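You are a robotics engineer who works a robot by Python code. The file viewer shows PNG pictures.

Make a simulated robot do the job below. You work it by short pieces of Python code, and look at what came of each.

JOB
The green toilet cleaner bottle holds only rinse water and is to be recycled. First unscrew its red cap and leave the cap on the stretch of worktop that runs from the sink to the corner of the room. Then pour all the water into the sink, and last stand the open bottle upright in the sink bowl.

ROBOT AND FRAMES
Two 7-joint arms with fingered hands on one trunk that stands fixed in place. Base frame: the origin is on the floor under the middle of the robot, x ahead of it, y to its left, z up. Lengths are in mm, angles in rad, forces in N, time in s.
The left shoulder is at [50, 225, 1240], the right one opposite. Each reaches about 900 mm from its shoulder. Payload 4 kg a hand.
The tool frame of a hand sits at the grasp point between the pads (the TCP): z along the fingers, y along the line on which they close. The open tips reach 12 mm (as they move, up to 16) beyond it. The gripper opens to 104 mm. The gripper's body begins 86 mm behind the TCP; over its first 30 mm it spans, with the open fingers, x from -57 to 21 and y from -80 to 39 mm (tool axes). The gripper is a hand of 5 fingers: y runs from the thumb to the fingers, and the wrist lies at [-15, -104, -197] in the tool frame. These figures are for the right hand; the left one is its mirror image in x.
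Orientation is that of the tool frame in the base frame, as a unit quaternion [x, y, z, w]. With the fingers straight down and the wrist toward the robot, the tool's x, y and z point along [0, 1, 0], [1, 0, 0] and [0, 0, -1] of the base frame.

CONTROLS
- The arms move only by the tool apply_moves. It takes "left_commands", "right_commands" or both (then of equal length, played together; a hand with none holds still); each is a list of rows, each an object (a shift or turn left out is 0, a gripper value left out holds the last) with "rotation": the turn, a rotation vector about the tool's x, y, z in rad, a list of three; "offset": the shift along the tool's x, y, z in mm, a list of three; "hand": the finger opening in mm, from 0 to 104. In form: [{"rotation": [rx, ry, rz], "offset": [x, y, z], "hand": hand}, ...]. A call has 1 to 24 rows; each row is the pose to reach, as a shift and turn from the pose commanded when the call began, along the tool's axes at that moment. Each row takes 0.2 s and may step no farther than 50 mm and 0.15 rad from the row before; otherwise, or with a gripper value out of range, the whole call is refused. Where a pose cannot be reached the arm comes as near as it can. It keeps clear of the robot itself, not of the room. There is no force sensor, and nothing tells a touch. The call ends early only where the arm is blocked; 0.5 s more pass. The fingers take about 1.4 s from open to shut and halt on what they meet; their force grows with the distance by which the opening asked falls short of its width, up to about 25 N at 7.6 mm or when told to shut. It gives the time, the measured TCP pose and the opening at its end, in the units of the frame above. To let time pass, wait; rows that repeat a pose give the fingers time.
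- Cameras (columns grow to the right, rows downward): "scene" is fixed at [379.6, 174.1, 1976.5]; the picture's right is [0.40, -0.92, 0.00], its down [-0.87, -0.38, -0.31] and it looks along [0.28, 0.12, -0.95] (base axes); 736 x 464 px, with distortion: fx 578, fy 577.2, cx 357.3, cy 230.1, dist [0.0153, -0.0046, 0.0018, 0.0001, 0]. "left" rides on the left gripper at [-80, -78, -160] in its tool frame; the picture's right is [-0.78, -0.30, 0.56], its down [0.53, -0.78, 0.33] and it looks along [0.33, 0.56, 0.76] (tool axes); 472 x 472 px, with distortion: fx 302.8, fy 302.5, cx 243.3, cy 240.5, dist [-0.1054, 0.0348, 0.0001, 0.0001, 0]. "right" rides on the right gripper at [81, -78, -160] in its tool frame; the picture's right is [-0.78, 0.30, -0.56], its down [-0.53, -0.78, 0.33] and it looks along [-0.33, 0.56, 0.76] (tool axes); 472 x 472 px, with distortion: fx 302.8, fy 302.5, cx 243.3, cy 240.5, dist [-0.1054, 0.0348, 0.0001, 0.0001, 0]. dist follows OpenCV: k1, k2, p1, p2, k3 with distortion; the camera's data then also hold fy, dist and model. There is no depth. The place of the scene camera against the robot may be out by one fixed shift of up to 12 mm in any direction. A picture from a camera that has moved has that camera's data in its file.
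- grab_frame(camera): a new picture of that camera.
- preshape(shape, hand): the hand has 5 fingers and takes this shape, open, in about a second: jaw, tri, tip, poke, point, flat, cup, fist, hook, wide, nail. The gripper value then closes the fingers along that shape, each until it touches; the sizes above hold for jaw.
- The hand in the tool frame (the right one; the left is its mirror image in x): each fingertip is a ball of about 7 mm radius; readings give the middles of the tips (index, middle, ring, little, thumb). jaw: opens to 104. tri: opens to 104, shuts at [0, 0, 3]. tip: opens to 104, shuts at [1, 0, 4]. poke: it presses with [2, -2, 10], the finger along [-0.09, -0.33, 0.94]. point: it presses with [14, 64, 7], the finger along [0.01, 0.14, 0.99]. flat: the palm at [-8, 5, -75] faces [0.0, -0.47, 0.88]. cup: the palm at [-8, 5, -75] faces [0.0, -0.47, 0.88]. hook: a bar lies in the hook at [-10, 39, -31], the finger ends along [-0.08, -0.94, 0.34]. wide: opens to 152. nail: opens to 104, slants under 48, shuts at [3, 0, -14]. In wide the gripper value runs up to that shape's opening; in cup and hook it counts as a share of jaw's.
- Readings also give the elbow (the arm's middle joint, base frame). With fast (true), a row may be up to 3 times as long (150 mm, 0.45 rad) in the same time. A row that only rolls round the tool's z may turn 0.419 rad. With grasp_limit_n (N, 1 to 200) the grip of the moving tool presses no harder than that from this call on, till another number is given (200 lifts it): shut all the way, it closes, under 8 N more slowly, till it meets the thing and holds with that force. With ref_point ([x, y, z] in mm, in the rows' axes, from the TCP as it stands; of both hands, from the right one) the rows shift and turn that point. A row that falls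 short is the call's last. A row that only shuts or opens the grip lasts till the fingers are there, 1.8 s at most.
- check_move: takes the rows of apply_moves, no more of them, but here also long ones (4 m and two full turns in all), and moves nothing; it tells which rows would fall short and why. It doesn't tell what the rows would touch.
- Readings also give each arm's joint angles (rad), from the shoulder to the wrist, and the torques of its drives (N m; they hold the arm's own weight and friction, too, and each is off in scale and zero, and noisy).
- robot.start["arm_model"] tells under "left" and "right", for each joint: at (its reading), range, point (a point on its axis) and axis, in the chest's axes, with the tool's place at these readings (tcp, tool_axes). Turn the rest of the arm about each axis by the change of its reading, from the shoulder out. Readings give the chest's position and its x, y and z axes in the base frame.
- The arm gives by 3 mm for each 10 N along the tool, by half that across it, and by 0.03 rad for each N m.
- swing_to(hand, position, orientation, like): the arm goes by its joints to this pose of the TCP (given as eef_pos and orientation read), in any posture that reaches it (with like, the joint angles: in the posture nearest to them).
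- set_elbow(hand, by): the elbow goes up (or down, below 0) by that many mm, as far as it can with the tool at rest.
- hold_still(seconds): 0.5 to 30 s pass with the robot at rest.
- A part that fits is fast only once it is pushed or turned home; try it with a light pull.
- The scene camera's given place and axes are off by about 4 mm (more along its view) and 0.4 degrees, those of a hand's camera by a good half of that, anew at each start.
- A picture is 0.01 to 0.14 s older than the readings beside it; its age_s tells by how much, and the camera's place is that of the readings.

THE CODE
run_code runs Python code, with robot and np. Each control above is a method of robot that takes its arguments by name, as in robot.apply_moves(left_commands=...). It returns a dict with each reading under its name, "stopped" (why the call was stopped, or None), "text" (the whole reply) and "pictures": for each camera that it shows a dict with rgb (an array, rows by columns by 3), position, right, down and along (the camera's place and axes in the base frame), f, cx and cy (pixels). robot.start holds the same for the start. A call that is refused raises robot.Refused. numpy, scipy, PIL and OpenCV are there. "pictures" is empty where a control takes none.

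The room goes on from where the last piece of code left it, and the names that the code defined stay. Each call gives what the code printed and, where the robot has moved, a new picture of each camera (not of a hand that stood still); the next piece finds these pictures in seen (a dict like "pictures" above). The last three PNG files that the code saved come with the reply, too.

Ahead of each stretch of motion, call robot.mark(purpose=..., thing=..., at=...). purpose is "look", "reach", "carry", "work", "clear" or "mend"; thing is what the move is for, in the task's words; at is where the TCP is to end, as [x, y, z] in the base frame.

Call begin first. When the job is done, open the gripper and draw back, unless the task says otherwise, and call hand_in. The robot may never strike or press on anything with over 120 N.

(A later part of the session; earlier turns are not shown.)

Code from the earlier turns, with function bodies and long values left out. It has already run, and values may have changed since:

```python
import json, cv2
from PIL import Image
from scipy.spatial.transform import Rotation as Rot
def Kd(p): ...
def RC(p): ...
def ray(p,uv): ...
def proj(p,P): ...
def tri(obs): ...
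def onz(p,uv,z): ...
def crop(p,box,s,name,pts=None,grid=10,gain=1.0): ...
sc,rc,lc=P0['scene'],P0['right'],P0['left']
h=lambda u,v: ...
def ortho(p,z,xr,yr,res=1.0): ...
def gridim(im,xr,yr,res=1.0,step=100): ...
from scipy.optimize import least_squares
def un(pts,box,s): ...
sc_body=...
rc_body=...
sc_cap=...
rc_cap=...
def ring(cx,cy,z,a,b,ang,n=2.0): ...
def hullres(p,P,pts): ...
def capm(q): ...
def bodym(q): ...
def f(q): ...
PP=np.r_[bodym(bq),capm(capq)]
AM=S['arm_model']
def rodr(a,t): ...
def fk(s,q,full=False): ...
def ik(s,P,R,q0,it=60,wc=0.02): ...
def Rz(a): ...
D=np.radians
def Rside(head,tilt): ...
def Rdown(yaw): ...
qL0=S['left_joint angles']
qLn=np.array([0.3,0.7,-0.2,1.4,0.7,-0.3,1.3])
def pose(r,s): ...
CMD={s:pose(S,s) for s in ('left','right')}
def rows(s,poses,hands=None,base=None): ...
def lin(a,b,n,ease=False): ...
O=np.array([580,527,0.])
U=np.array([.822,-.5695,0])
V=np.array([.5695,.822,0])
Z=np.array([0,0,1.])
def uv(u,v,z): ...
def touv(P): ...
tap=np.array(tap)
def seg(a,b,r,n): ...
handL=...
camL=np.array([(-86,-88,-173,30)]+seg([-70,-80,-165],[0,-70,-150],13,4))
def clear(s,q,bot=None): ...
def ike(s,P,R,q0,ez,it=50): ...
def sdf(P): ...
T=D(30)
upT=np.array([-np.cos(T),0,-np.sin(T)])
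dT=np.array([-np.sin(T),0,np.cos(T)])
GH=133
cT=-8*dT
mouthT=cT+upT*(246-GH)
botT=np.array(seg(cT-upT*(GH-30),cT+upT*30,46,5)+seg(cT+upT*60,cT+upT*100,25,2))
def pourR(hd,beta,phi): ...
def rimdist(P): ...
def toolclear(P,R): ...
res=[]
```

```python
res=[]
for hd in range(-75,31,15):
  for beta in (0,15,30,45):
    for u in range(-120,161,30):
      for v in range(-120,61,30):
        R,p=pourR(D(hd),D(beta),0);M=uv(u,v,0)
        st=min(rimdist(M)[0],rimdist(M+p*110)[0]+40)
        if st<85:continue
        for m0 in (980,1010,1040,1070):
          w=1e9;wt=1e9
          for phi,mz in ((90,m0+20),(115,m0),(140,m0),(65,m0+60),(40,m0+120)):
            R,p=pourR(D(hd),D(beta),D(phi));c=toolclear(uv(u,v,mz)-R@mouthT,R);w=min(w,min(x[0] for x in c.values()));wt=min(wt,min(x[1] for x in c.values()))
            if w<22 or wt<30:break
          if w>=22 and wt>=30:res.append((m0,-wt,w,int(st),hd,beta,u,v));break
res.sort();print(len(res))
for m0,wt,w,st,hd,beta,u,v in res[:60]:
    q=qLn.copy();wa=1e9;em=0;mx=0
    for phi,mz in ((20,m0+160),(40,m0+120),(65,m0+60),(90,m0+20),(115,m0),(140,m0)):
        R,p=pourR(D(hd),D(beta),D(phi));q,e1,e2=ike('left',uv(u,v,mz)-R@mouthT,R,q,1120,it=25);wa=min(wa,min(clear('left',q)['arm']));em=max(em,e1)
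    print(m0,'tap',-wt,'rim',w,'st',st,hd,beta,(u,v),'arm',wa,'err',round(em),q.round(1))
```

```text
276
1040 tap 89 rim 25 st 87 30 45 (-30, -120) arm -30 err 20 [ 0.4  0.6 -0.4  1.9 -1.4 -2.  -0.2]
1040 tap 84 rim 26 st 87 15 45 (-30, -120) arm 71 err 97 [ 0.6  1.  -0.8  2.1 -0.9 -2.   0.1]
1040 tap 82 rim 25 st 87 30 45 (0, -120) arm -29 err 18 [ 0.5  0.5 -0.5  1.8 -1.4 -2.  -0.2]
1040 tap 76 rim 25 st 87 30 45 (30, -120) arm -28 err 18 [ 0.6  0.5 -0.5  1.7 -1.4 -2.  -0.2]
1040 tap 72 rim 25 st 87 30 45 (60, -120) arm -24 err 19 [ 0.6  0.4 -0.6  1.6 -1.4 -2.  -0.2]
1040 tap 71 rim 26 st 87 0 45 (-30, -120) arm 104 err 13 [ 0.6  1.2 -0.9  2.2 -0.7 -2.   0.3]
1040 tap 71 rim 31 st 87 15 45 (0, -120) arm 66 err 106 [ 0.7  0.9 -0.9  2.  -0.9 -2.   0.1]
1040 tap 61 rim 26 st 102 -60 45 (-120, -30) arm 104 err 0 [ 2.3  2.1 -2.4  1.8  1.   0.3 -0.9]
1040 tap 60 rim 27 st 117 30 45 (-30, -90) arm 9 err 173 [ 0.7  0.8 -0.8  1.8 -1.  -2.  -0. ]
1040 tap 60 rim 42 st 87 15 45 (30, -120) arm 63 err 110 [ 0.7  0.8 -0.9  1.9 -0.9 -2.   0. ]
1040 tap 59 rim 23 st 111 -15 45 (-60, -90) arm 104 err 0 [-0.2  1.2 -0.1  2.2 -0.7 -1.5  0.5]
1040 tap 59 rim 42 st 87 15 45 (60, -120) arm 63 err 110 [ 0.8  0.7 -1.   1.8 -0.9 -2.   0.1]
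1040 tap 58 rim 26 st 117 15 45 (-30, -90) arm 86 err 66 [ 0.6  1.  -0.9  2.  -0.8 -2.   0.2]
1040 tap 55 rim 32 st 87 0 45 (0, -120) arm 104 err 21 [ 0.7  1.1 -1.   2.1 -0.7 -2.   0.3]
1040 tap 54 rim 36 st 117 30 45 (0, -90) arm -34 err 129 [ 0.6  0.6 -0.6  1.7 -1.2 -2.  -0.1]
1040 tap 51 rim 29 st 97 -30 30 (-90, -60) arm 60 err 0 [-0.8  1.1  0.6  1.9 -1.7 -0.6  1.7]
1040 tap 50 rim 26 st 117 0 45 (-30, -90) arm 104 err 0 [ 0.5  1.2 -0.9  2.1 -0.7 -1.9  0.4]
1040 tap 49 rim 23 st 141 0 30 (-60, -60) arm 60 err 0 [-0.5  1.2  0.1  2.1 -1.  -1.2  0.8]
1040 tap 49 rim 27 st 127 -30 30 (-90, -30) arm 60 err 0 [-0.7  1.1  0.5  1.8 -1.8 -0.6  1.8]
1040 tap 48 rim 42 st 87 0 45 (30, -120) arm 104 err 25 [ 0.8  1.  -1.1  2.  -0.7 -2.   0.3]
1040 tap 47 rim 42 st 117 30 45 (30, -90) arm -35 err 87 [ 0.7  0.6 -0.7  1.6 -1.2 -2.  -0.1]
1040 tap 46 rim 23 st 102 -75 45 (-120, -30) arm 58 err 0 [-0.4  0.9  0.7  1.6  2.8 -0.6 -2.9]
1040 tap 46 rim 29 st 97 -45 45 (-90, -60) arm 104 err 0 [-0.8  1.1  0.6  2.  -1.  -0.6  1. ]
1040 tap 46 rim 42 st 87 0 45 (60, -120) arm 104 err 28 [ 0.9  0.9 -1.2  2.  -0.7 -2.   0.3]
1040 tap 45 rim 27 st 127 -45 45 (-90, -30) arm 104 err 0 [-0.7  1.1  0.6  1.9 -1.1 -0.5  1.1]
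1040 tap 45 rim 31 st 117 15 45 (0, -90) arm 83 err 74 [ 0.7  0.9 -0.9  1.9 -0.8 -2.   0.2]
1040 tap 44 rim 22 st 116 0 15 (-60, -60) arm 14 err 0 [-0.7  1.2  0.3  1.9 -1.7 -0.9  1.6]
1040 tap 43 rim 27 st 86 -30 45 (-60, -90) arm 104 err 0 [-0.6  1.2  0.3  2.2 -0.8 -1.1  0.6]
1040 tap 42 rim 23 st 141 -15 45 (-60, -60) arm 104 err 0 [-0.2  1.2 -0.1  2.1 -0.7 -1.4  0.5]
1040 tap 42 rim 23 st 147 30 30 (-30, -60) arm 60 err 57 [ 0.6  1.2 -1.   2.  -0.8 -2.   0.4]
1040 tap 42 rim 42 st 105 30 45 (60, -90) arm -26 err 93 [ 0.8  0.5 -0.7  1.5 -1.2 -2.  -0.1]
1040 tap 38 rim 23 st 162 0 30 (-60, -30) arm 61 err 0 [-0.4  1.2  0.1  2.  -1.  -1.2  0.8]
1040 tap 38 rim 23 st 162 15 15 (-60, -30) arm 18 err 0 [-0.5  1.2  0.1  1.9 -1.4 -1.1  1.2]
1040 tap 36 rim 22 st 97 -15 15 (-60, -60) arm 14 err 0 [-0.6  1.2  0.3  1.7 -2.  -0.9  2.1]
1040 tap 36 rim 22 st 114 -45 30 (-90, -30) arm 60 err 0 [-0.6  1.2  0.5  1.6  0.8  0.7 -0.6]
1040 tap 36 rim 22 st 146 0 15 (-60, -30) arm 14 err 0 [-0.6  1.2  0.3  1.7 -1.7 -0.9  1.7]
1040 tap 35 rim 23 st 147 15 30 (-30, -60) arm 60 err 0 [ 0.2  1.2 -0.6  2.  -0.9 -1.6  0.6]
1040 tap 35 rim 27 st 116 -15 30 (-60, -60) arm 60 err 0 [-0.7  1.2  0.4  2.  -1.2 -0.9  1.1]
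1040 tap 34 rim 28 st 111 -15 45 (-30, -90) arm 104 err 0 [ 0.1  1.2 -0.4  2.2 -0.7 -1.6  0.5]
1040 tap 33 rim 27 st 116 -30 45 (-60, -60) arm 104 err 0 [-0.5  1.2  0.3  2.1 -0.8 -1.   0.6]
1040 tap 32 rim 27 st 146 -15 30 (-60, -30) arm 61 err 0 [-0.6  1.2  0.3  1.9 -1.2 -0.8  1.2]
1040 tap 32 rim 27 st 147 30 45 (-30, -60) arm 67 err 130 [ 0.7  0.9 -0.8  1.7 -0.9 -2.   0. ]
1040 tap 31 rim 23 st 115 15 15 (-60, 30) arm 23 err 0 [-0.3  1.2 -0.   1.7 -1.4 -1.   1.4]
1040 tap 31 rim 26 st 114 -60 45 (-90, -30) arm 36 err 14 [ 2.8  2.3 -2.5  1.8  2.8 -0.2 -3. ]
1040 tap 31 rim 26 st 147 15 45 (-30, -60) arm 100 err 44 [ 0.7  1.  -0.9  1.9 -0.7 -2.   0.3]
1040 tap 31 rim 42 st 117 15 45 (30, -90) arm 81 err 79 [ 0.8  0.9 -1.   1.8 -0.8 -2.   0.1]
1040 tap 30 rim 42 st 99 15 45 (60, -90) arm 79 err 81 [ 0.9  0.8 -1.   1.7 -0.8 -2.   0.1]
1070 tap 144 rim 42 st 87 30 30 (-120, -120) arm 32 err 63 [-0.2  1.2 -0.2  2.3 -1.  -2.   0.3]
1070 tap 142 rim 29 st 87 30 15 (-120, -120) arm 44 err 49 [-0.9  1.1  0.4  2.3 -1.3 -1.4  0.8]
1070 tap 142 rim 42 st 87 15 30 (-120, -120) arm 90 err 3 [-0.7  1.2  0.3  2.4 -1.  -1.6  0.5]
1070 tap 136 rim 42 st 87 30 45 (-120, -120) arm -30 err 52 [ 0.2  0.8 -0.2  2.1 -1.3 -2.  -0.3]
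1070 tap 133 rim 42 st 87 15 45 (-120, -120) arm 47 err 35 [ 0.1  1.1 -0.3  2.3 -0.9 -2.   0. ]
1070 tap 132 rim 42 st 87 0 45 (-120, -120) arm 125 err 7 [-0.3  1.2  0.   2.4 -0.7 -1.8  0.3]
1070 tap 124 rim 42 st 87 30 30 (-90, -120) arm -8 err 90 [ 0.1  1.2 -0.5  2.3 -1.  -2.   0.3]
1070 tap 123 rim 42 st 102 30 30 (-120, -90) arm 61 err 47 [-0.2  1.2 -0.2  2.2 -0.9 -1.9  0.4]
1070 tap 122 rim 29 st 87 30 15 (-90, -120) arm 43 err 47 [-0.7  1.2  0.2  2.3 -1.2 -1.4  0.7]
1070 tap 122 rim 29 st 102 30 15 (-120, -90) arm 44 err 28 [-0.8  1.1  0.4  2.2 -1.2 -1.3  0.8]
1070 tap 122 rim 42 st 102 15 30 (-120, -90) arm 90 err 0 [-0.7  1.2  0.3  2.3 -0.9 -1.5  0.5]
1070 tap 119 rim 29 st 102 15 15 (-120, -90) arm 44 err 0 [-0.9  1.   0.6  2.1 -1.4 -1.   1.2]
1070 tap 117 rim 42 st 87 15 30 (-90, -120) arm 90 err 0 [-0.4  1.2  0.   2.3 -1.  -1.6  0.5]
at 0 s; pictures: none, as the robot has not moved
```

```python
print('appliance',[touv(onz(lc,p,933))[0].round() for p in [(172,421),(205,470),(150,445)]],onz(lc,(172,421),933))
hd=D(-39);d=np.array([np.cos(hd),np.sin(hd),0]);Rg=Rside(hd,T)
Bc=np.array([787,199,932+GH]);Pg=Bc+8*d;Ppre=Pg-115*d+25*Z
for ez in (1040,1080,1120,1160):
    q1,e,_=ike('left',Pg,Rg,qLn,ez);q2,e2,_=ike('left',Ppre,Rg,q1,ez)
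    print(ez,q1,round(e,1),fk('left',q1,True)[2][3].round(),clear('left',q1));print('   ',q2,round(e2,1),fk('left',q2,True)[2][3].round(),clear('left',q2))
qpre=ike('left',Ppre,Rg,qLn,1090)[0]
for t in np.linspace(0,1,11):
    q=np.array(qL0)*(1-t)+qpre*t;P,R,pts,ax=fk('left',q,True)
    H=np.r_[handL,camL];W=P+H[:,:3]@R.T
    db=np.hypot(np.hypot(W[:,0]-787,W[:,1]-199),np.maximum(W[:,2]-1150,0))-45-H[:,3]
    print(round(t,1),P.round(),pts[3].round(),clear('left',q),int(db.min()))
```

```text
appliance [array([-468.,   38.,  933.]), array([-461.,  -87.,  933.]), array([-552.,   49.,  933.])] [216.94 824.18 933.  ]
1040 [ 0.86  0.42 -0.59  1.4   0.17 -0.94  1.84] 0.0 [ 307.  357. 1040.] {'hand': (86, 254), 'cam': (190, 293), 'arm': (46, 218)}
    [ 0.69  0.71 -0.49  1.78  0.33 -1.04  1.86] 0.0 [ 237.  445. 1040.] {'hand': (112, 162), 'cam': (216, 217), 'arm': (45, 187)}
1080 [ 0.99  0.55 -0.85  1.4   0.24 -0.91  2.06] 0.0 [ 313.  393. 1080.] {'hand': (86, 254), 'cam': (190, 293), 'arm': (85, 201)}
    [ 0.81  0.83 -0.7   1.78  0.36 -0.99  2.04] 0.0 [ 237.  475. 1080.] {'hand': (112, 162), 'cam': (216, 217), 'arm': (85, 183)}
1120 [ 1.13  0.62 -1.11  1.4   0.29 -0.87  2.24] 0.0 [ 320.  414. 1120.] {'hand': (86, 254), 'cam': (190, 293), 'arm': (126, 188)}
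    [ 0.96  0.92 -0.93  1.78  0.37 -0.94  2.2 ] 0.0 [ 240.  494. 1120.] {'hand': (112, 162), 'cam': (216, 217), 'arm': (125, 179)}
1160 [ 1.28  0.67 -1.36  1.4   0.33 -0.82  2.42] 0.0 [ 326.  425. 1160.] {'hand': (86, 254), 'cam': (190, 293), 'arm': (164, 182)}
    [ 1.15  0.99 -1.2   1.78  0.38 -0.89  2.36] 0.0 [ 243.  506. 1160.] {'hand': (112, 162), 'cam': (216, 217), 'arm': (166, 176)}
0.0 [ 415.  410. 1296.] [  54.  544. 1382.] {'hand': (342, 152), 'cam': (494, 337), 'arm': (308, 354)} 358
0.1 [ 439.  446. 1276.] [  51.  559. 1344.] {'hand': (320, 111), 'cam': (452, 296), 'arm': (300, 316)} 363
0.2 [ 464.  475. 1251.] [  53.  568. 1306.] {'hand': (283, 68), 'cam': (417, 256), 'arm': (284, 277)} 366
0.3 [ 490.  494. 1222.] [  61.  574. 1267.] {'hand': (255, 31), 'cam': (388, 217), 'arm': (263, 239)} 362
0.4 [ 519.  501. 1190.] [  75.  574. 1230.] {'hand': (235, 0), 'cam': (368, 180), 'arm': (236, 202)} 336
0.5 [ 551.  495. 1160.] [  94.  569. 1195.] {'hand': (223, -15), 'cam': (346, 146), 'arm': (201, 167)} 303
0.6 [ 584.  476. 1132.] [ 117.  560. 1164.] {'hand': (207, -19), 'cam': (313, 120), 'arm': (170, 139)} 264
0.7 [ 619.  442. 1110.] [ 145.  546. 1138.] {'hand': (187, -14), 'cam': (282, 109), 'arm': (143, 121)} 216
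0.8 [ 652.  396. 1095.] [ 174.  528. 1116.] {'hand': (164, 29), 'cam': (253, 124), 'arm': (122, 124)} 161
0.9 [ 681.  336. 1088.] [ 206.  506. 1100.] {'hand': (125, 92), 'cam': (230, 162), 'arm': (106, 148)} 103
1.0 [ 704.  266. 1090.] [ 238.  480. 1090.] {'hand': (112, 162), 'cam': (216, 217), 'arm': (96, 182)} 57
at 0 s; pictures: none, as the robot has not moved
```

```python
def botclear(P,R,c=(787,199)):
    H=np.r_[handL,camL];W=P+H[:,:3]@R.T
    return (np.hypot(np.hypot(W[:,0]-c[0],W[:,1]-c[1]),np.maximum(W[:,2]-1150,0))-45-H[:,3]).min()
def swingeval(qa,qb):
    w=1e9;wb=1e9;dev=0;A=fk('left',qa)[0];B=fk('left',qb)[0];e=(B-A)/np.linalg.norm(B-A)
    for t in np.linspace(0,1,13):
        q=np.array(qa)*(1-t)+qb*t;P,R=fk('left',q);c=clear('left',q);w=min(w,min(min(x) for x in c.values()));wb=min(wb,botclear(P,R));dev=max(dev,np.linalg.norm(np.cross(P-A,e)))
    return int(w),int(wb),int(dev)
for P in (Ppre,[680,230,1120],[640,240,1130],[600,250,1150],[620,200,1150],[560,250,1180]):
  for hh,tt in ((-39,30),(-30,40),(-20,45)):
    for ez in (1020,1090,1160):
        q,e,_=ike('left',np.array(P,float),Rside(D(hh),D(tt)),qLn,ez)
        print(np.round(P),hh,tt,ez,q.round(1),round(e),swingeval(qL0,q))
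```

```text
[ 704.  266. 1090.] -39 30 1020 [ 0.6  0.6 -0.4  1.8  0.3 -1.1  1.8] 0 (-24, 57, 150)
[ 704.  266. 1090.] -39 30 1090 [ 0.8  0.9 -0.8  1.8  0.4 -1.   2.1] 0 (-24, 57, 153)
[ 704.  266. 1090.] -39 30 1160 [ 1.1  1.  -1.2  1.8  0.4 -0.9  2.4] 0 (-26, 57, 159)
[ 704.  266. 1090.] -30 40 1020 [ 0.7  0.5 -0.4  1.8  0.1 -1.4  1.7] 0 (-14, 50, 168)
[ 704.  266. 1090.] -30 40 1090 [ 0.9  0.7 -0.8  1.8  0.3 -1.3  2. ] 0 (-17, 50, 164)
[ 704.  266. 1090.] -30 40 1160 [ 1.2  0.9 -1.2  1.8  0.4 -1.2  2.3] 0 (-24, 50, 161)
[ 704.  266. 1090.] -20 45 1020 [ 0.8  0.4 -0.4  1.7 -0.1 -1.6  1.7] 0 (-13, 41, 189)
[ 704.  266. 1090.] -20 45 1090 [ 1.   0.6 -0.8  1.7  0.2 -1.6  2.1] 0 (-19, 41, 180)
[ 704.  266. 1090.] -20 45 1160 [ 1.2  0.8 -1.2  1.7  0.4 -1.5  2.3] 0 (-7, 41, 172)
[ 680  230 1120] -39 30 1020 [ 0.7  0.6 -0.4  1.9  0.3 -1.2  1.8] 0 (-7, 39, 152)
[ 680  230 1120] -39 30 1090 [ 0.9  0.8 -0.7  1.9  0.3 -1.1  2.1] 0 (-8, 39, 152)
[ 680  230 1120] -39 30 1160 [ 1.2  1.  -1.1  1.9  0.4 -1.1  2.4] 0 (-10, 39, 154)
[ 680  230 1120] -30 40 1020 [ 0.8  0.4 -0.4  1.9  0.1 -1.5  1.7] 0 (-12, 46, 172)
[ 680  230 1120] -30 40 1090 [ 1.   0.7 -0.7  1.9  0.3 -1.5  2. ] 0 (-6, 46, 165)
[ 680  230 1120] -30 40 1160 [ 1.2  0.8 -1.1  1.9  0.4 -1.4  2.3] 0 (-1, 46, 160)
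[ 680  230 1120] -20 45 1020 [ 0.8  0.3 -0.4  1.8 -0.1 -1.7  1.7] 0 (-21, 55, 195)
[ 680  230 1120] -20 45 1090 [ 1.   0.6 -0.8  1.8  0.2 -1.7  2.1] 0 (-9, 55, 183)
[ 680  230 1120] -20 45 1160 [ 1.3  0.7 -1.1  1.8  0.4 -1.6  2.3] 0 (2, 55, 173)
[ 640  240 1130] -39 30 1020 [ 0.6  0.7 -0.4  2.   0.3 -1.3  1.8] 0 (17, 76, 135)
[ 640  240 1130] -39 30 1090 [ 0.8  0.9 -0.7  2.   0.4 -1.2  2.1] 0 (14, 76, 135)
[ 640  240 1130] -39 30 1160 [ 1.1  1.  -1.1  2.   0.4 -1.1  2.4] 0 (11, 76, 139)
[ 640  240 1130] -30 40 1020 [ 0.7  0.5 -0.4  2.   0.1 -1.6  1.8] 0 (10, 83, 155)
[ 640  240 1130] -30 40 1090 [ 0.9  0.8 -0.7  2.   0.3 -1.6  2.1] 0 (15, 83, 149)
[ 640  240 1130] -30 40 1160 [ 1.2  0.9 -1.1  2.   0.5 -1.5  2.3] 0 (19, 83, 145)
[ 640  240 1130] -20 45 1020 [ 0.8  0.4 -0.4  2.  -0.1 -1.8  1.7] 0 (1, 92, 177)
[ 640  240 1130] -20 45 1090 [ 1.   0.6 -0.7  2.   0.2 -1.8  2.1] 0 (13, 92, 167)
[ 640  240 1130] -20 45 1160 [ 1.2  0.8 -1.1  2.   0.4 -1.7  2.3] 0 (21, 92, 158)
[ 600  250 1150] -39 30 1020 [ 0.6  0.7 -0.3  2.2  0.4 -1.4  1.8] 0 (26, 115, 118)
[ 600  250 1150] -39 30 1090 [ 0.7  1.  -0.5  2.2  0.4 -1.3  2.1] 0 (40, 115, 117)
[ 600  250 1150] -39 30 1160 [ 1.   1.1 -0.9  2.2  0.5 -1.2  2.3] 0 (34, 115, 121)
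[ 600  250 1150] -30 40 1020 [ 0.7  0.6 -0.3  2.1  0.2 -1.7  1.8] 0 (25, 122, 140)
[ 600  250 1150] -30 40 1090 [ 0.9  0.8 -0.6  2.1  0.4 -1.7  2. ] 0 (39, 122, 134)
[ 600  250 1150] -30 40 1160 [ 1.1  1.  -1.   2.1  0.5 -1.5  2.3] 0 (41, 122, 130)
[ 600  250 1150] -20 45 1020 [ 0.8  0.4 -0.4  2.1 -0.  -2.   1.7] 0 (24, 130, 163)
[ 600  250 1150] -20 45 1090 [ 1.   0.7 -0.7  2.1  0.3 -1.9  2.1] 0 (36, 130, 152)
[ 600  250 1150] -20 45 1160 [ 1.2  0.9 -1.   2.1  0.5 -1.8  2.3] 0 (44, 130, 144)
[ 620  200 1150] -39 30 1020 [ 0.7  0.6 -0.4  2.1  0.2 -1.4  1.9] 0 (26, 76, 145)
[ 620  200 1150] -39 30 1090 [ 0.9  0.8 -0.7  2.1  0.3 -1.4  2.2] 0 (31, 76, 142)
[ 620  200 1150] -39 30 1160 [ 1.1  1.  -1.1  2.1  0.4 -1.3  2.4] 0 (30, 76, 141)
[ 620  200 1150] -30 40 1020 [ 0.8  0.4 -0.4  2.1  0.1 -1.8  1.8] 0 (26, 82, 166)
[ 620  200 1150] -30 40 1090 [ 1.   0.7 -0.7  2.1  0.3 -1.7  2.1] 0 (31, 82, 157)
[ 620  200 1150] -30 40 1160 [ 1.2  0.8 -1.1  2.1  0.5 -1.6  2.3] 0 (36, 82, 149)
[ 620  200 1150] -20 45 1020 [ 0.8  0.3 -0.4  2.  -0.2 -2.   1.7] 0 (14, 91, 189)
[ 620  200 1150] -20 45 1090 [ 1.   0.5 -0.7  2.   0.2 -2.   2.1] 0 (28, 91, 175)
[ 620  200 1150] -20 45 1160 [ 1.3  0.7 -1.1  2.   0.4 -1.9  2.3] 0 (39, 91, 163)
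[ 560  250 1180] -39 30 1020 [ 0.6  0.7 -0.2  2.3  0.4 -1.5  1.8] 0 (26, 154, 108)
[ 560  250 1180] -39 30 1090 [ 0.7  1.  -0.4  2.3  0.5 -1.4  2.1] 0 (66, 154, 103)
[ 560  250 1180] -39 30 1160 [ 0.9  1.2 -0.7  2.3  0.5 -1.3  2.3] 0 (62, 154, 103)
[ 560  250 1180] -30 40 1020 [ 0.7  0.5 -0.2  2.3  0.2 -1.9  1.7] 0 (26, 160, 132)
[ 560  250 1180] -30 40 1090 [ 0.9  0.8 -0.5  2.3  0.4 -1.8  2. ] 0 (64, 160, 122)
[ 560  250 1180] -30 40 1160 [ 1.1  1.  -0.8  2.3  0.6 -1.7  2.2] 0 (67, 160, 116)
[ 560  250 1180] -20 45 1020 [ 0.8  0.3 -0.3  2.2 -0.1 -2.   1.6] 32 (21, 156, 154)
[ 560  250 1180] -20 45 1090 [ 1.   0.7 -0.6  2.2  0.4 -2.   2.1] 18 (58, 155, 138)
[ 560  250 1180] -20 45 1160 [ 1.2  0.9 -0.9  2.2  0.5 -2.   2.3] 0 (68, 168, 132)
at 0 s; pictures: none, as the robot has not moved
```

```python
P1=np.array([555,255,1182.]);q1=ike('left',P1,Rg,qLn,1110)[0];print(q1,swingeval(qL0,q1))
robot.mark(purpose='reach',thing='green toilet cleaner bottle',at=Pg.round().tolist())
r=robot.swing_to(hand='left',position=P1.tolist(),orientation=Rot.from_matrix(Rg).as_quat().tolist(),like=q1.tolist())
print(r['text']);CMD['left']=(P1,Rg);last=r
```

```text
[ 0.7   1.04 -0.44  2.32  0.53 -1.37  2.13] (68, 160, 99)
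time_s: 2.5
left_eef_pos: [554.4, 254.3, 1182.0]
left_orientation: [0.288, 0.817, -0.168, 0.471]
left_grip_width: 103.7
left_shape: jaw
left_fingertips: [[-5.3, 57.9, 3.0], [10.8, 59.2, 3.5], [27.6, 59.6, -0.1], [42.7, 56.5, -19.1], [0.5, -59.0, 2.0]]
left_joint angles: [0.937, 1.196, -0.756, 2.323, 0.553, -1.265, 2.306]
left_joint torques: [8.86, 7.24, 8.1, 0.27, -0.86, 0.47, -0.14]
left_elbow: [174.2, 546.3, 1167.1]
right_eef_pos: [462.5, 0.5, 1316.3]
right_orientation: [0.52, 0.854, 0.0, 0.0]
right_grip_width: 103.7
right_shape: jaw
right_fingertips: [[5.6, 58.1, 3.4], [-11.3, 59.1, 4.2], [-27.7, 58.9, 0.5], [-42.7, 57.7, -19.4], [0.0, -58.3, 1.2]]
right_joint angles: [1.911, 0.426, -1.131, 1.798, 1.489, -1.674, 0.92]
right_joint torques: [15.06, 0.33, 8.41, -2.56, -0.79, 0.46, -0.05]
right_elbow: [354.0, -354.5, 1355.9]
chest position: [0.0, -0.7, 1238.7]
chest axes: [[1.0, 0.0, 0.0], [0.0, 1.0, 0.0], [0.0, 0.0, 1.0]]
at 3 s; pictures: scene, left
```

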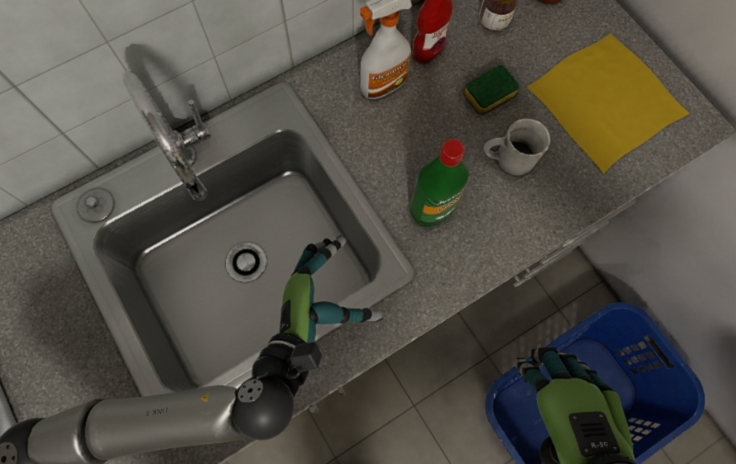

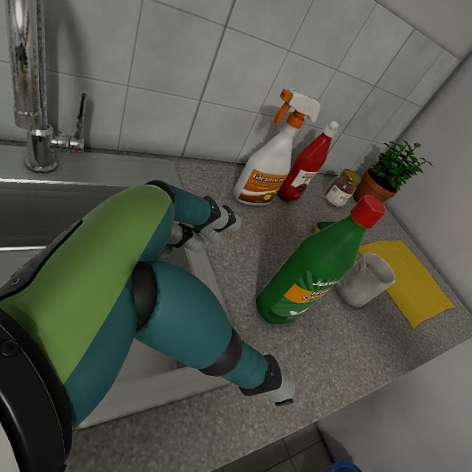

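```python
l1=seen['left'];s1=seen['scene']
crop(l1,(245,185,400,335),6,'a.png',gain=1.5,pts=proj(l1,PP))
```

```text
at 3 s; pictures: a.png
```

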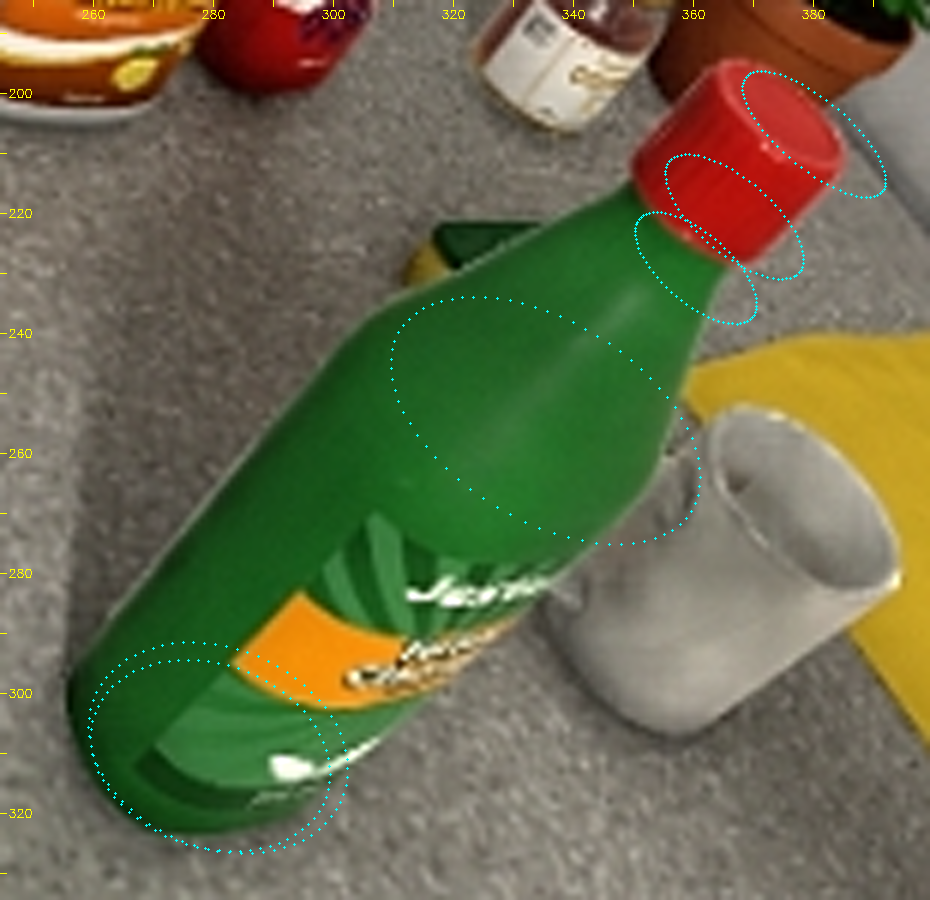

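```python
def gray(a): 
    g=cv2.cvtColor(a,cv2.COLOR_RGB2GRAY).astype(np.float32);return cv2.GaussianBlur(g,(0,0),1.5)-cv2.GaussianBlur(g,(0,0),7)
xr=(200,1300);yr=(-300,950)
sc_avg=dict(sc)
views={'sc':s1,'rc':rc,'lc':lc,'l1':l1}
OR={k:gray(ortho(p,932,xr,yr)) for k,p in views.items()}
def match(a,b,hw=30,sr=16,thr=.5):
    out=[]
    for i in range(hw+sr,OR[a].shape[0]-hw-sr,40):
        for j in range(hw+sr,OR[a].shape[1]-hw-sr,40):
            P=np.array([xr[1]-i,yr[1]-j,932.]);u,v,_=touv(P)[0]
            if not(-310<v<225) or (abs(u)<290 and v>-290):continue
            t=OR[a][i-hw:i+hw+1,j-hw:j+hw+1];w=OR[b][i-hw-sr:i+hw+sr+1,j-hw-sr:j+hw+sr+1]
            if t.std()<.3 or w.std()<.3 or t.std()>4.5 or w.std()>5:continue
            c=cv2.matchTemplate(w,t,cv2.TM_CCOEFF_NORMED);y,x=np.unravel_index(c.argmax(),c.shape)
            if c.max()<thr or min(x,y)==0 or max(x,y)==2*sr:continue
            sx=.5*(c[y,x-1]-c[y,x+1])/(c[y,x-1]-2*c[y,x]+c[y,x+1]);sy=.5*(c[y-1,x]-c[y+1,x])/(c[y-1,x]-2*c[y,x]+c[y+1,x])
            Q=P-np.array([y+sy-sr,x+sx-sr,0]);out.append((P,Q,c.max()))
    return out
MT={}
for a,b in (('sc','rc'),('sc','lc'),('sc','l1'),('rc','l1'),('lc','l1')):
    MT[a,b]=match(a,b);print(a,b,len(MT[a,b]))
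    for P,Q,c in MT[a,b][::max(1,len(MT[a,b])//12)]:print('  ',P[:2],(Q-P)[:2].round(1),round(float(c),2))
```

```text
sc rc 38
   [1254.  144.] [-5.7  4.5] 0.72
   [1214.  144.] [-6.4  4.2] 0.72
   [1174.  264.] [-6.7  2.8] 0.68
   [1174.   64.] [-5.1  6. ] 0.87
   [974. 504.] [-6.2  0.1] 0.9
   [894. 464.] [-5.6 -0.3] 0.91
   [894. 344.] [-5.1  0.7] 0.9
   [894. 104.] [-3.9  3. ] 0.9
   [854. 104.] [-4.   2.8] 0.91
   [814. 104.] [-3.6  2.5] 0.94
   [774.  64.] [-3.2  2.8] 0.94
   [734. 104.] [-3.   2.1] 0.96
   [694. 104.] [-2.5  1.9] 0.96
sc lc 30
   [1054.  304.] [-6.2  6.3] 0.9
   [1014.  304.] [-5.4  6.2] 0.92
   [974. 504.] [-5.2  3. ] 0.95
   [974. 264.] [-4.5  6.9] 0.93
   [934. 464.] [-4.2  3.5] 0.94
   [934. 304.] [-3.9  6.3] 0.95
   [894. 464.] [-3.4  3.4] 0.89
   [894. 384.] [-3.3  4.9] 0.95
   [894. 304.] [-3.1  6.3] 0.95
   [854. 384.] [-2.6  4.9] 0.95
   [854. 304.] [-2.4  6.3] 0.95
   [814. 304.] [-1.6  6.1] 0.96
   [294. 744.] [ 6.5 -0.8] 0.67
   [254. 744.] [ 7.3 -0.9] 0.94
   [254. 664.] [7.2 0.6] 0.93
sc l1 62
   [1254.   64.] [-13.8  10.1] 0.58
   [1254. -136.] [-12.2  13.2] 0.76
   [1214.  -96.] [-12.  13.] 0.86
   [1174.  -56.] [-10.9  11.6] 0.58
   [1134.  -96.] [-9.9 13. ] 0.66
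   [1094. -176.] [-10.3  15. ] 0.92
   [1014.  304.] [-8.3  4.2] 0.9
   [974. 264.] [-7.3  6. ] 0.8
   [934. 264.] [-6.1  5.9] 0.73
   [894.  24.] [-5.5 11.8] 0.92
   [854.  64.] [-4.6 11.1] 0.94
   [814.  64.] [-3.6 11.4] 0.93
   [734. 104.] [-1.6 10.7] 0.93
rc l1 17
   [1254.   64.] [-8.4  3.6] 0.6
   [1214.   64.] [-7.4  3.8] 0.86
   [1174.  264.] [-5.8  1.7] 0.72
   [1174.  104.] [ 5.3 -2.9] 0.54
   [1174.   64.] [-3.6  3.3] 0.73
   [1134.  264.] [-5.6  2. ] 0.63
   [974. 504.] [-1.1 -1.3] 0.86
   [934. 504.] [-0.3 -0.8] 0.86
   [854. 104.] [-0.6  7.3] 0.86
   [814. 304.] [1.3 4.4] 0.91
   [814. 104.] [0.1 7.9] 0.91
   [814.  64.] [-0.2  8.5] 0.74
   [774. 104.] [1.  8.2] 0.91
   [774.  64.] [0.6 8.7] 0.89
   [774.  24.] [0.6 9.2] 0.88
   [734. 104.] [1.4 8.7] 0.91
   [734.  64.] [1.3 9.1] 0.92
lc l1 13
   [1094.  304.] [-3.  -1.5] 0.85
   [1054.  304.] [-3.2 -2.1] 0.86
   [1014.  304.] [-2.9 -1.9] 0.91
   [1014.  264.] [-3.  -1.1] 0.76
   [974. 504.] [-2. -4.] 0.92
   [974. 304.] [-2.7 -1.8] 0.91
   [974. 264.] [-2.7 -0.6] 0.7
   [934. 504.] [-1.8 -3.9] 0.92
   [934. 304.] [-2.4 -1.6] 0.93
   [934. 264.] [-2.5 -0.8] 0.52
   [894. 304.] [-2.1 -1.4] 0.95
   [854. 304.] [-1.7 -1.3] 0.95
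   [814. 304.] [-1.3 -1. ] 0.97
at 3 s; pictures: none, as the robot has not moved
```

```python
def corr(p,x):
    # x: shift and turn in the camera's own axes
    C=RC(p);u,s_,vt=np.linalg.svd(C);C=u@vt
    q=dict(p);q['position']=np.array(p['position'])+C.T@x[:3];C2=Rot.from_rotvec(x[3:]).as_matrix()@C
    q['right'],q['down'],q['along']=C2;return q
def nray(p,uv_):
    K,d_=Kd(p);x=cv2.undistortPointsIter(np.array(uv_,float).reshape(-1,1,2),K,d_,None,None,(3,100,1e-9))[:,0];return np.c_[x,np.ones(len(x))]
pairs={}
for (a,b),L in MT.items():
    L=[m for m in L if m[2]>.84]
    pairs[a,b]=(nray(views[a],proj(views[a],[m[0] for m in L])),nray(views[b],proj(views[b],[m[1] for m in L])))
l1_body=un([(630,181),(540,225),(450,272),(380,307),(340,350),(250,455),(160,560),(85,650),(67,705),(85,765),(130,812),(195,833),(260,823),(330,778),(420,698),(545,592),(620,520),(655,475),(690,370),(724,270)],(245,185),6)
l1_cap=un([(740,59),(790,75),(832,115),(846,155),(838,175),(795,222),(752,264),(725,262),(670,228),(637,185),(632,160),(675,108),(718,64)],(245,185),6)
man={'drain':{'sc':h(491,523),'rc':h(33,253),'lc':h(672,541)},
 'captop':{'sc':un([(508,229)],(390,120),8)[0],'rc':un([(747,172)],(160,80),8)[0],'l1':un([(790,119)],(245,185),6)[0]},
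 'lab1':{'sc':un([(276,680)],(390,120),8)[0],'rc':un([(265,567)],(160,80),8)[0],'l1':un([(301,591)],(245,185),6)[0]},
 'lab2':{'sc':un([(260,732)],(390,120),8)[0],'rc':un([(205,642)],(160,80),8)[0],'l1':un([(231,662)],(245,185),6)[0]},
 'lever':{'sc':un([(547,282)],(100,55),6)[0],'lc':un([(612,268)],(120,110),6)[0],'l1':(84,94)}}
mr={k:{c:nray(views[c],[v_])[0] for c,v_ in o.items()} for k,o in man.items()}
def cams(x):
    return {'sc':corr(s1,x[0:6]),'rc':corr(rc,x[6:12]),'lc':corr(lc,x[12:18]+x[19:25]),'l1':corr(l1,x[12:18]+x[25:31])}
sig=np.r_[7,7,8,[.007]*3,[2.3]*3,[.004]*3,[2.2]*3,[.004]*3,50,[.5]*3,[.0015]*3,[.5]*3,[.0015]*3]
def fb(y):
    x=y*sig;C=cams(x);z=932+x[18];res=[y]
    for (a,b),(ra,rb) in pairs.items():
        def hit(c,r_):
            v=r_@RC(c);return c['position']+v*((z-c['position'][2])/v[:,2])[:,None]
        res.append((hit(C[a],ra)-hit(C[b],rb))[:,:2].ravel()/.7)
    for k,o in mr.items():
        A=np.zeros((3,3));b_=np.zeros(3);L=[]
        for c,r_ in o.items():
            v=RC(C[c]).T@r_;v/=np.linalg.norm(v);M=np.eye(3)-np.outer(v,v);A+=M;b_+=M@C[c]['position'];L.append((M,C[c]['position']))
        P=np.linalg.solve(A,b_);res+= [M@(P-o_)/1.0 for M,o_ in L]
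    return np.concatenate(res)
r=least_squares(fb,np.zeros(31),loss='soft_l1');xc=r.x*sig;print(r.x.round(1),np.sqrt((r.fun[31:]**2).mean()),'z',932+xc[18]);ZT=932+xc[18]
C=cams(xc)
for k,o in man.items():print(k,tri([(C[c],v_) for c,v_ in o.items()]))
def capm(q): return np.r_[ring(q[0],q[1],q[2],q[4]-1.5,q[4]-1.5,0),ring(q[0],q[1],q[2]-1.5,q[4],q[4],0),ring(q[0],q[1],q[3],q[4],q[4],0)]
def lsq(f,x0,st):
    x0=np.array(x0,float);st=np.array(st,float)
    r=least_squares(lambda y:f(x0+y*st),np.zeros(len(x0)),jac=lambda y:np.array([(f(x0+(y+e*.2)*st)-f(x0+(y-e*.2)*st))/.4 for e in np.eye(len(y))]).T)
    return x0+r.x*st,np.abs(r.fun).mean()
capq,e=lsq(lambda q:np.r_[hullres(C['sc'],capm(q),sc_cap),hullres(C['rc'],capm(q),rc_cap),hullres(C['l1'],capm(q),l1_cap)],[790,202,1181,1153,17],[1]*5);print('cap',capq,e)
def bodym(q):
    cx,cy,a,b,ang,zs,zn,rn,n=q
    return np.r_[ring(cx,cy,ZT,a-3,b-3,ang,n),ring(cx,cy,ZT+4,a,b,ang,n),ring(cx,cy,zs,a,b,ang,n),ring(cx,cy,zn,rn,rn,ang)]
bq,e=lsq(lambda q:np.r_[hullres(C['sc'],bodym(q),sc_body),hullres(C['rc'],bodym(q),rc_body),hullres(C['l1'],bodym(q),l1_body),(q[6]-1153)*.3],[787,202,45,32,-.6,1092,1153,15,2.2],[1,1,1,1,.03,2,2,1,.1]);print('body',bq,np.degrees(bq[4]),e)
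PP=np.r_[bodym(bq),capm(capq)]
crop(l1,(245,185,400,335),6,'a.png',gain=1.5,pts=proj(C['l1'],PP));crop(sc,(390,120,500,240),8,'b.png',gain=1.4,pts=proj(C['sc'],PP));crop(lc,(400,0,472,150),6,'c.png',gain=1.5,pts=proj(C['lc'],PP))
```

```text
[-0.1 -0.5 -0.6 -0.4  0.2 -0.   0.8 -0.4  1.1  1.3  0.1 -0.9  0.6  1.4 -0.3 -0.6  1.1  0.1 -0.5 -0.   0.   0.5 -0.1  0.   0.3  0.2  0.2 -0.6 -0.1  0.3 -0.2] 0.518947908836817 z 907.2638581073393
drain (array([588.27, 538.44, 737.42]), [1.7, 1.9, 2.1])
captop (array([ 804.15,  200.38, 1175.43]), [0.7, 1.0, 0.6])
lab1 (array([ 760.55,  212.96, 1023.88]), [0.2, 0.3, 0.3])
lab2 (array([761.22, 213.34, 987.99]), [0.2, 0.7, 0.5])
lever (array([ 764.46,  672.69, 1059.75]), [0.6, 1.2, 0.9])
cap [ 805.08  200.92 1175.66 1146.76   17.31] 0.3424641973798236
body [ 805.37  201.55   43.2    33.47   -0.66 1072.99 1152.5     8.49    2.69] -37.829845918463505 0.37580286073947283
at 3 s; pictures: a.png, b.png, c.png
```

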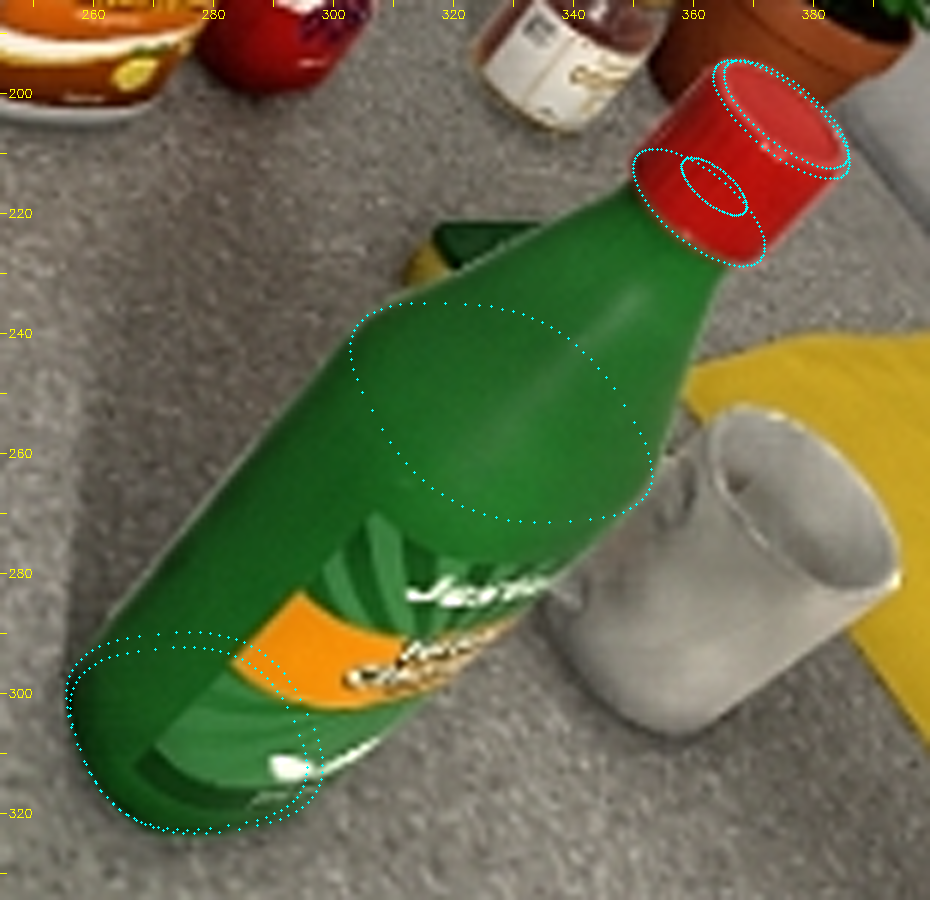

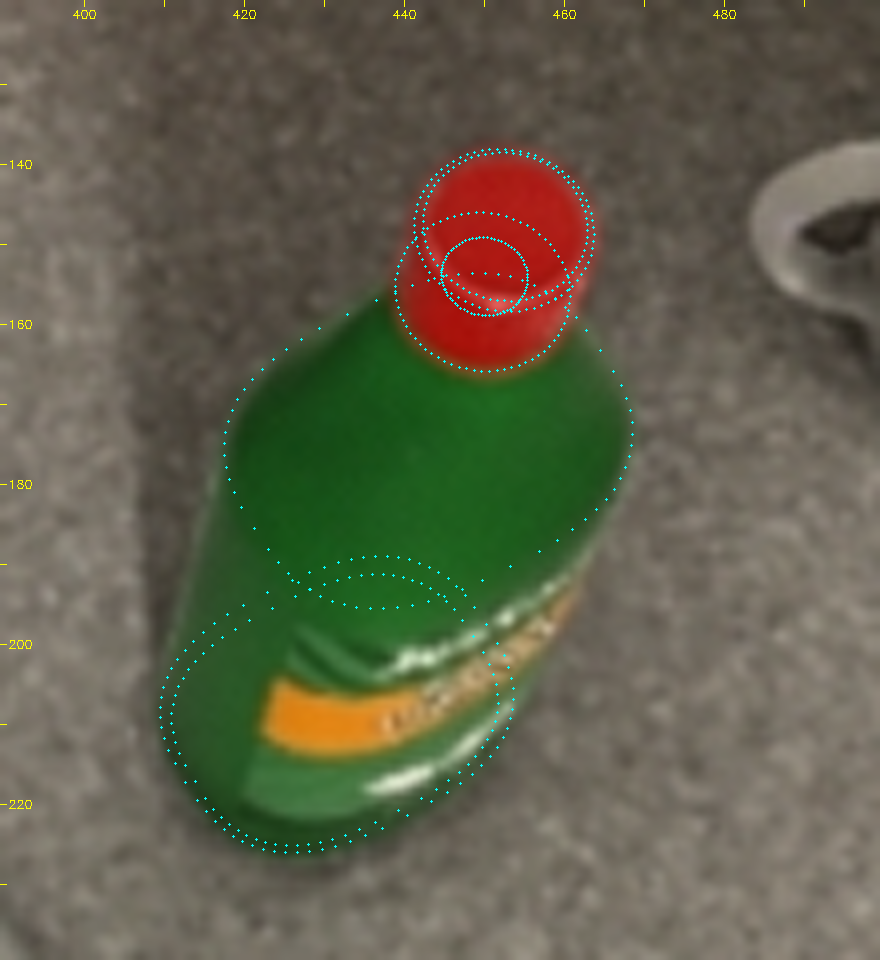

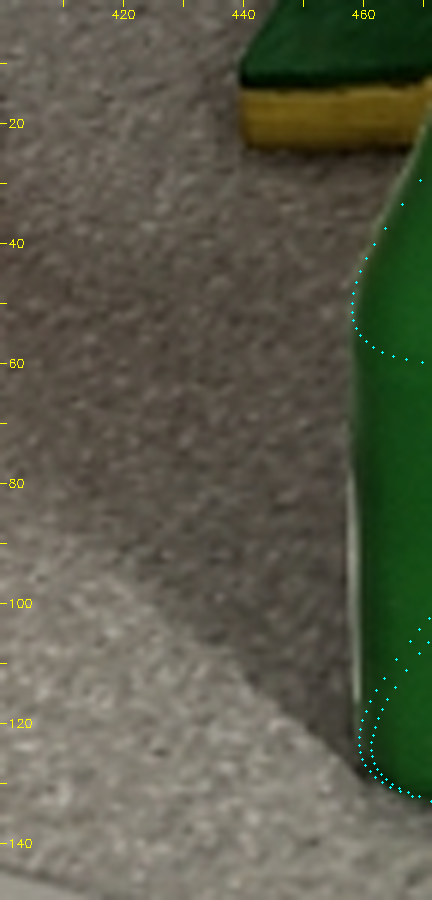

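```python
def ortho2(p,z,ur,vr,res=1.0):
    us=np.arange(ur[0],ur[1],res);vs=np.arange(vr[1],vr[0],-res);VV,UU=np.meshgrid(vs,us,indexing='ij')
    P=O+UU.reshape(-1,1)*U+VV.reshape(-1,1)*V+z*Z
    c=(P-np.array(p['position']))@RC(p).T
    K,d=Kd(p);x=c[:,0]/c[:,2];y=c[:,1]/c[:,2];r2=x*x+y*y;k=1+d[0]*r2+d[1]*r2*r2
    u=K[0,0]*(x*k+2*d[2]*x*y+d[3]*(r2+2*x*x))+K[0,2];v=K[1,1]*(y*k+d[2]*(r2+2*y*y)+2*d[3]*x*y)+K[1,2];u[c[:,2]<=0]=-10
    im=cv2.remap(p['rgb'],u.reshape(UU.shape).astype(np.float32),v.reshape(UU.shape).astype(np.float32),cv2.INTER_CUBIC)
    im=np.clip(im*1.4,0,255).astype(np.uint8)
    for a in range(int(np.ceil(ur[0]/100))*100,ur[1],100):
        c_=int((a-ur[0])/res);cv2.line(im,(c_,0),(c_,im.shape[0]),(255,255,0),1);cv2.putText(im,f'u{a}',(c_+2,12),0,.45,(0,255,255),1)
    for a in range(int(np.ceil(vr[0]/100))*100,vr[1],100):
        r_=int((vr[1]-a)/res);cv2.line(im,(0,r_),(im.shape[1],r_),(255,255,0),1);cv2.putText(im,f'v{a}',(2,r_-2),0,.45,(0,255,255),1)
    return im
O=np.array([588.3,538.4,0])
Image.fromarray(ortho2(C['sc'],ZT+1,(-450,1050),(-450,350))).save('a.png')
Image.fromarray(np.hstack([ortho2(C[k],740,(-300,300),(-300,250)) for k in ('sc','lc','rc')])).save('b.png')
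print('spout',touv(tri([(C['sc'],(199,193)),(C['lc'],(248,203))])[0]),'arch',touv(tri([(C['sc'],(128,77)),(C['lc'],(144,133))])[0]))
print(touv(tri([(C['sc'],(199,193)),(C['l1'],(27,128))])[0]))
```

```text
spout [[   0.7    16.37 1113.06]] arch [[   2.47  170.44 1243.64]]
[[   0.61   19.41 1105.96]]
at 3 s; pictures: a.png, b.png
```

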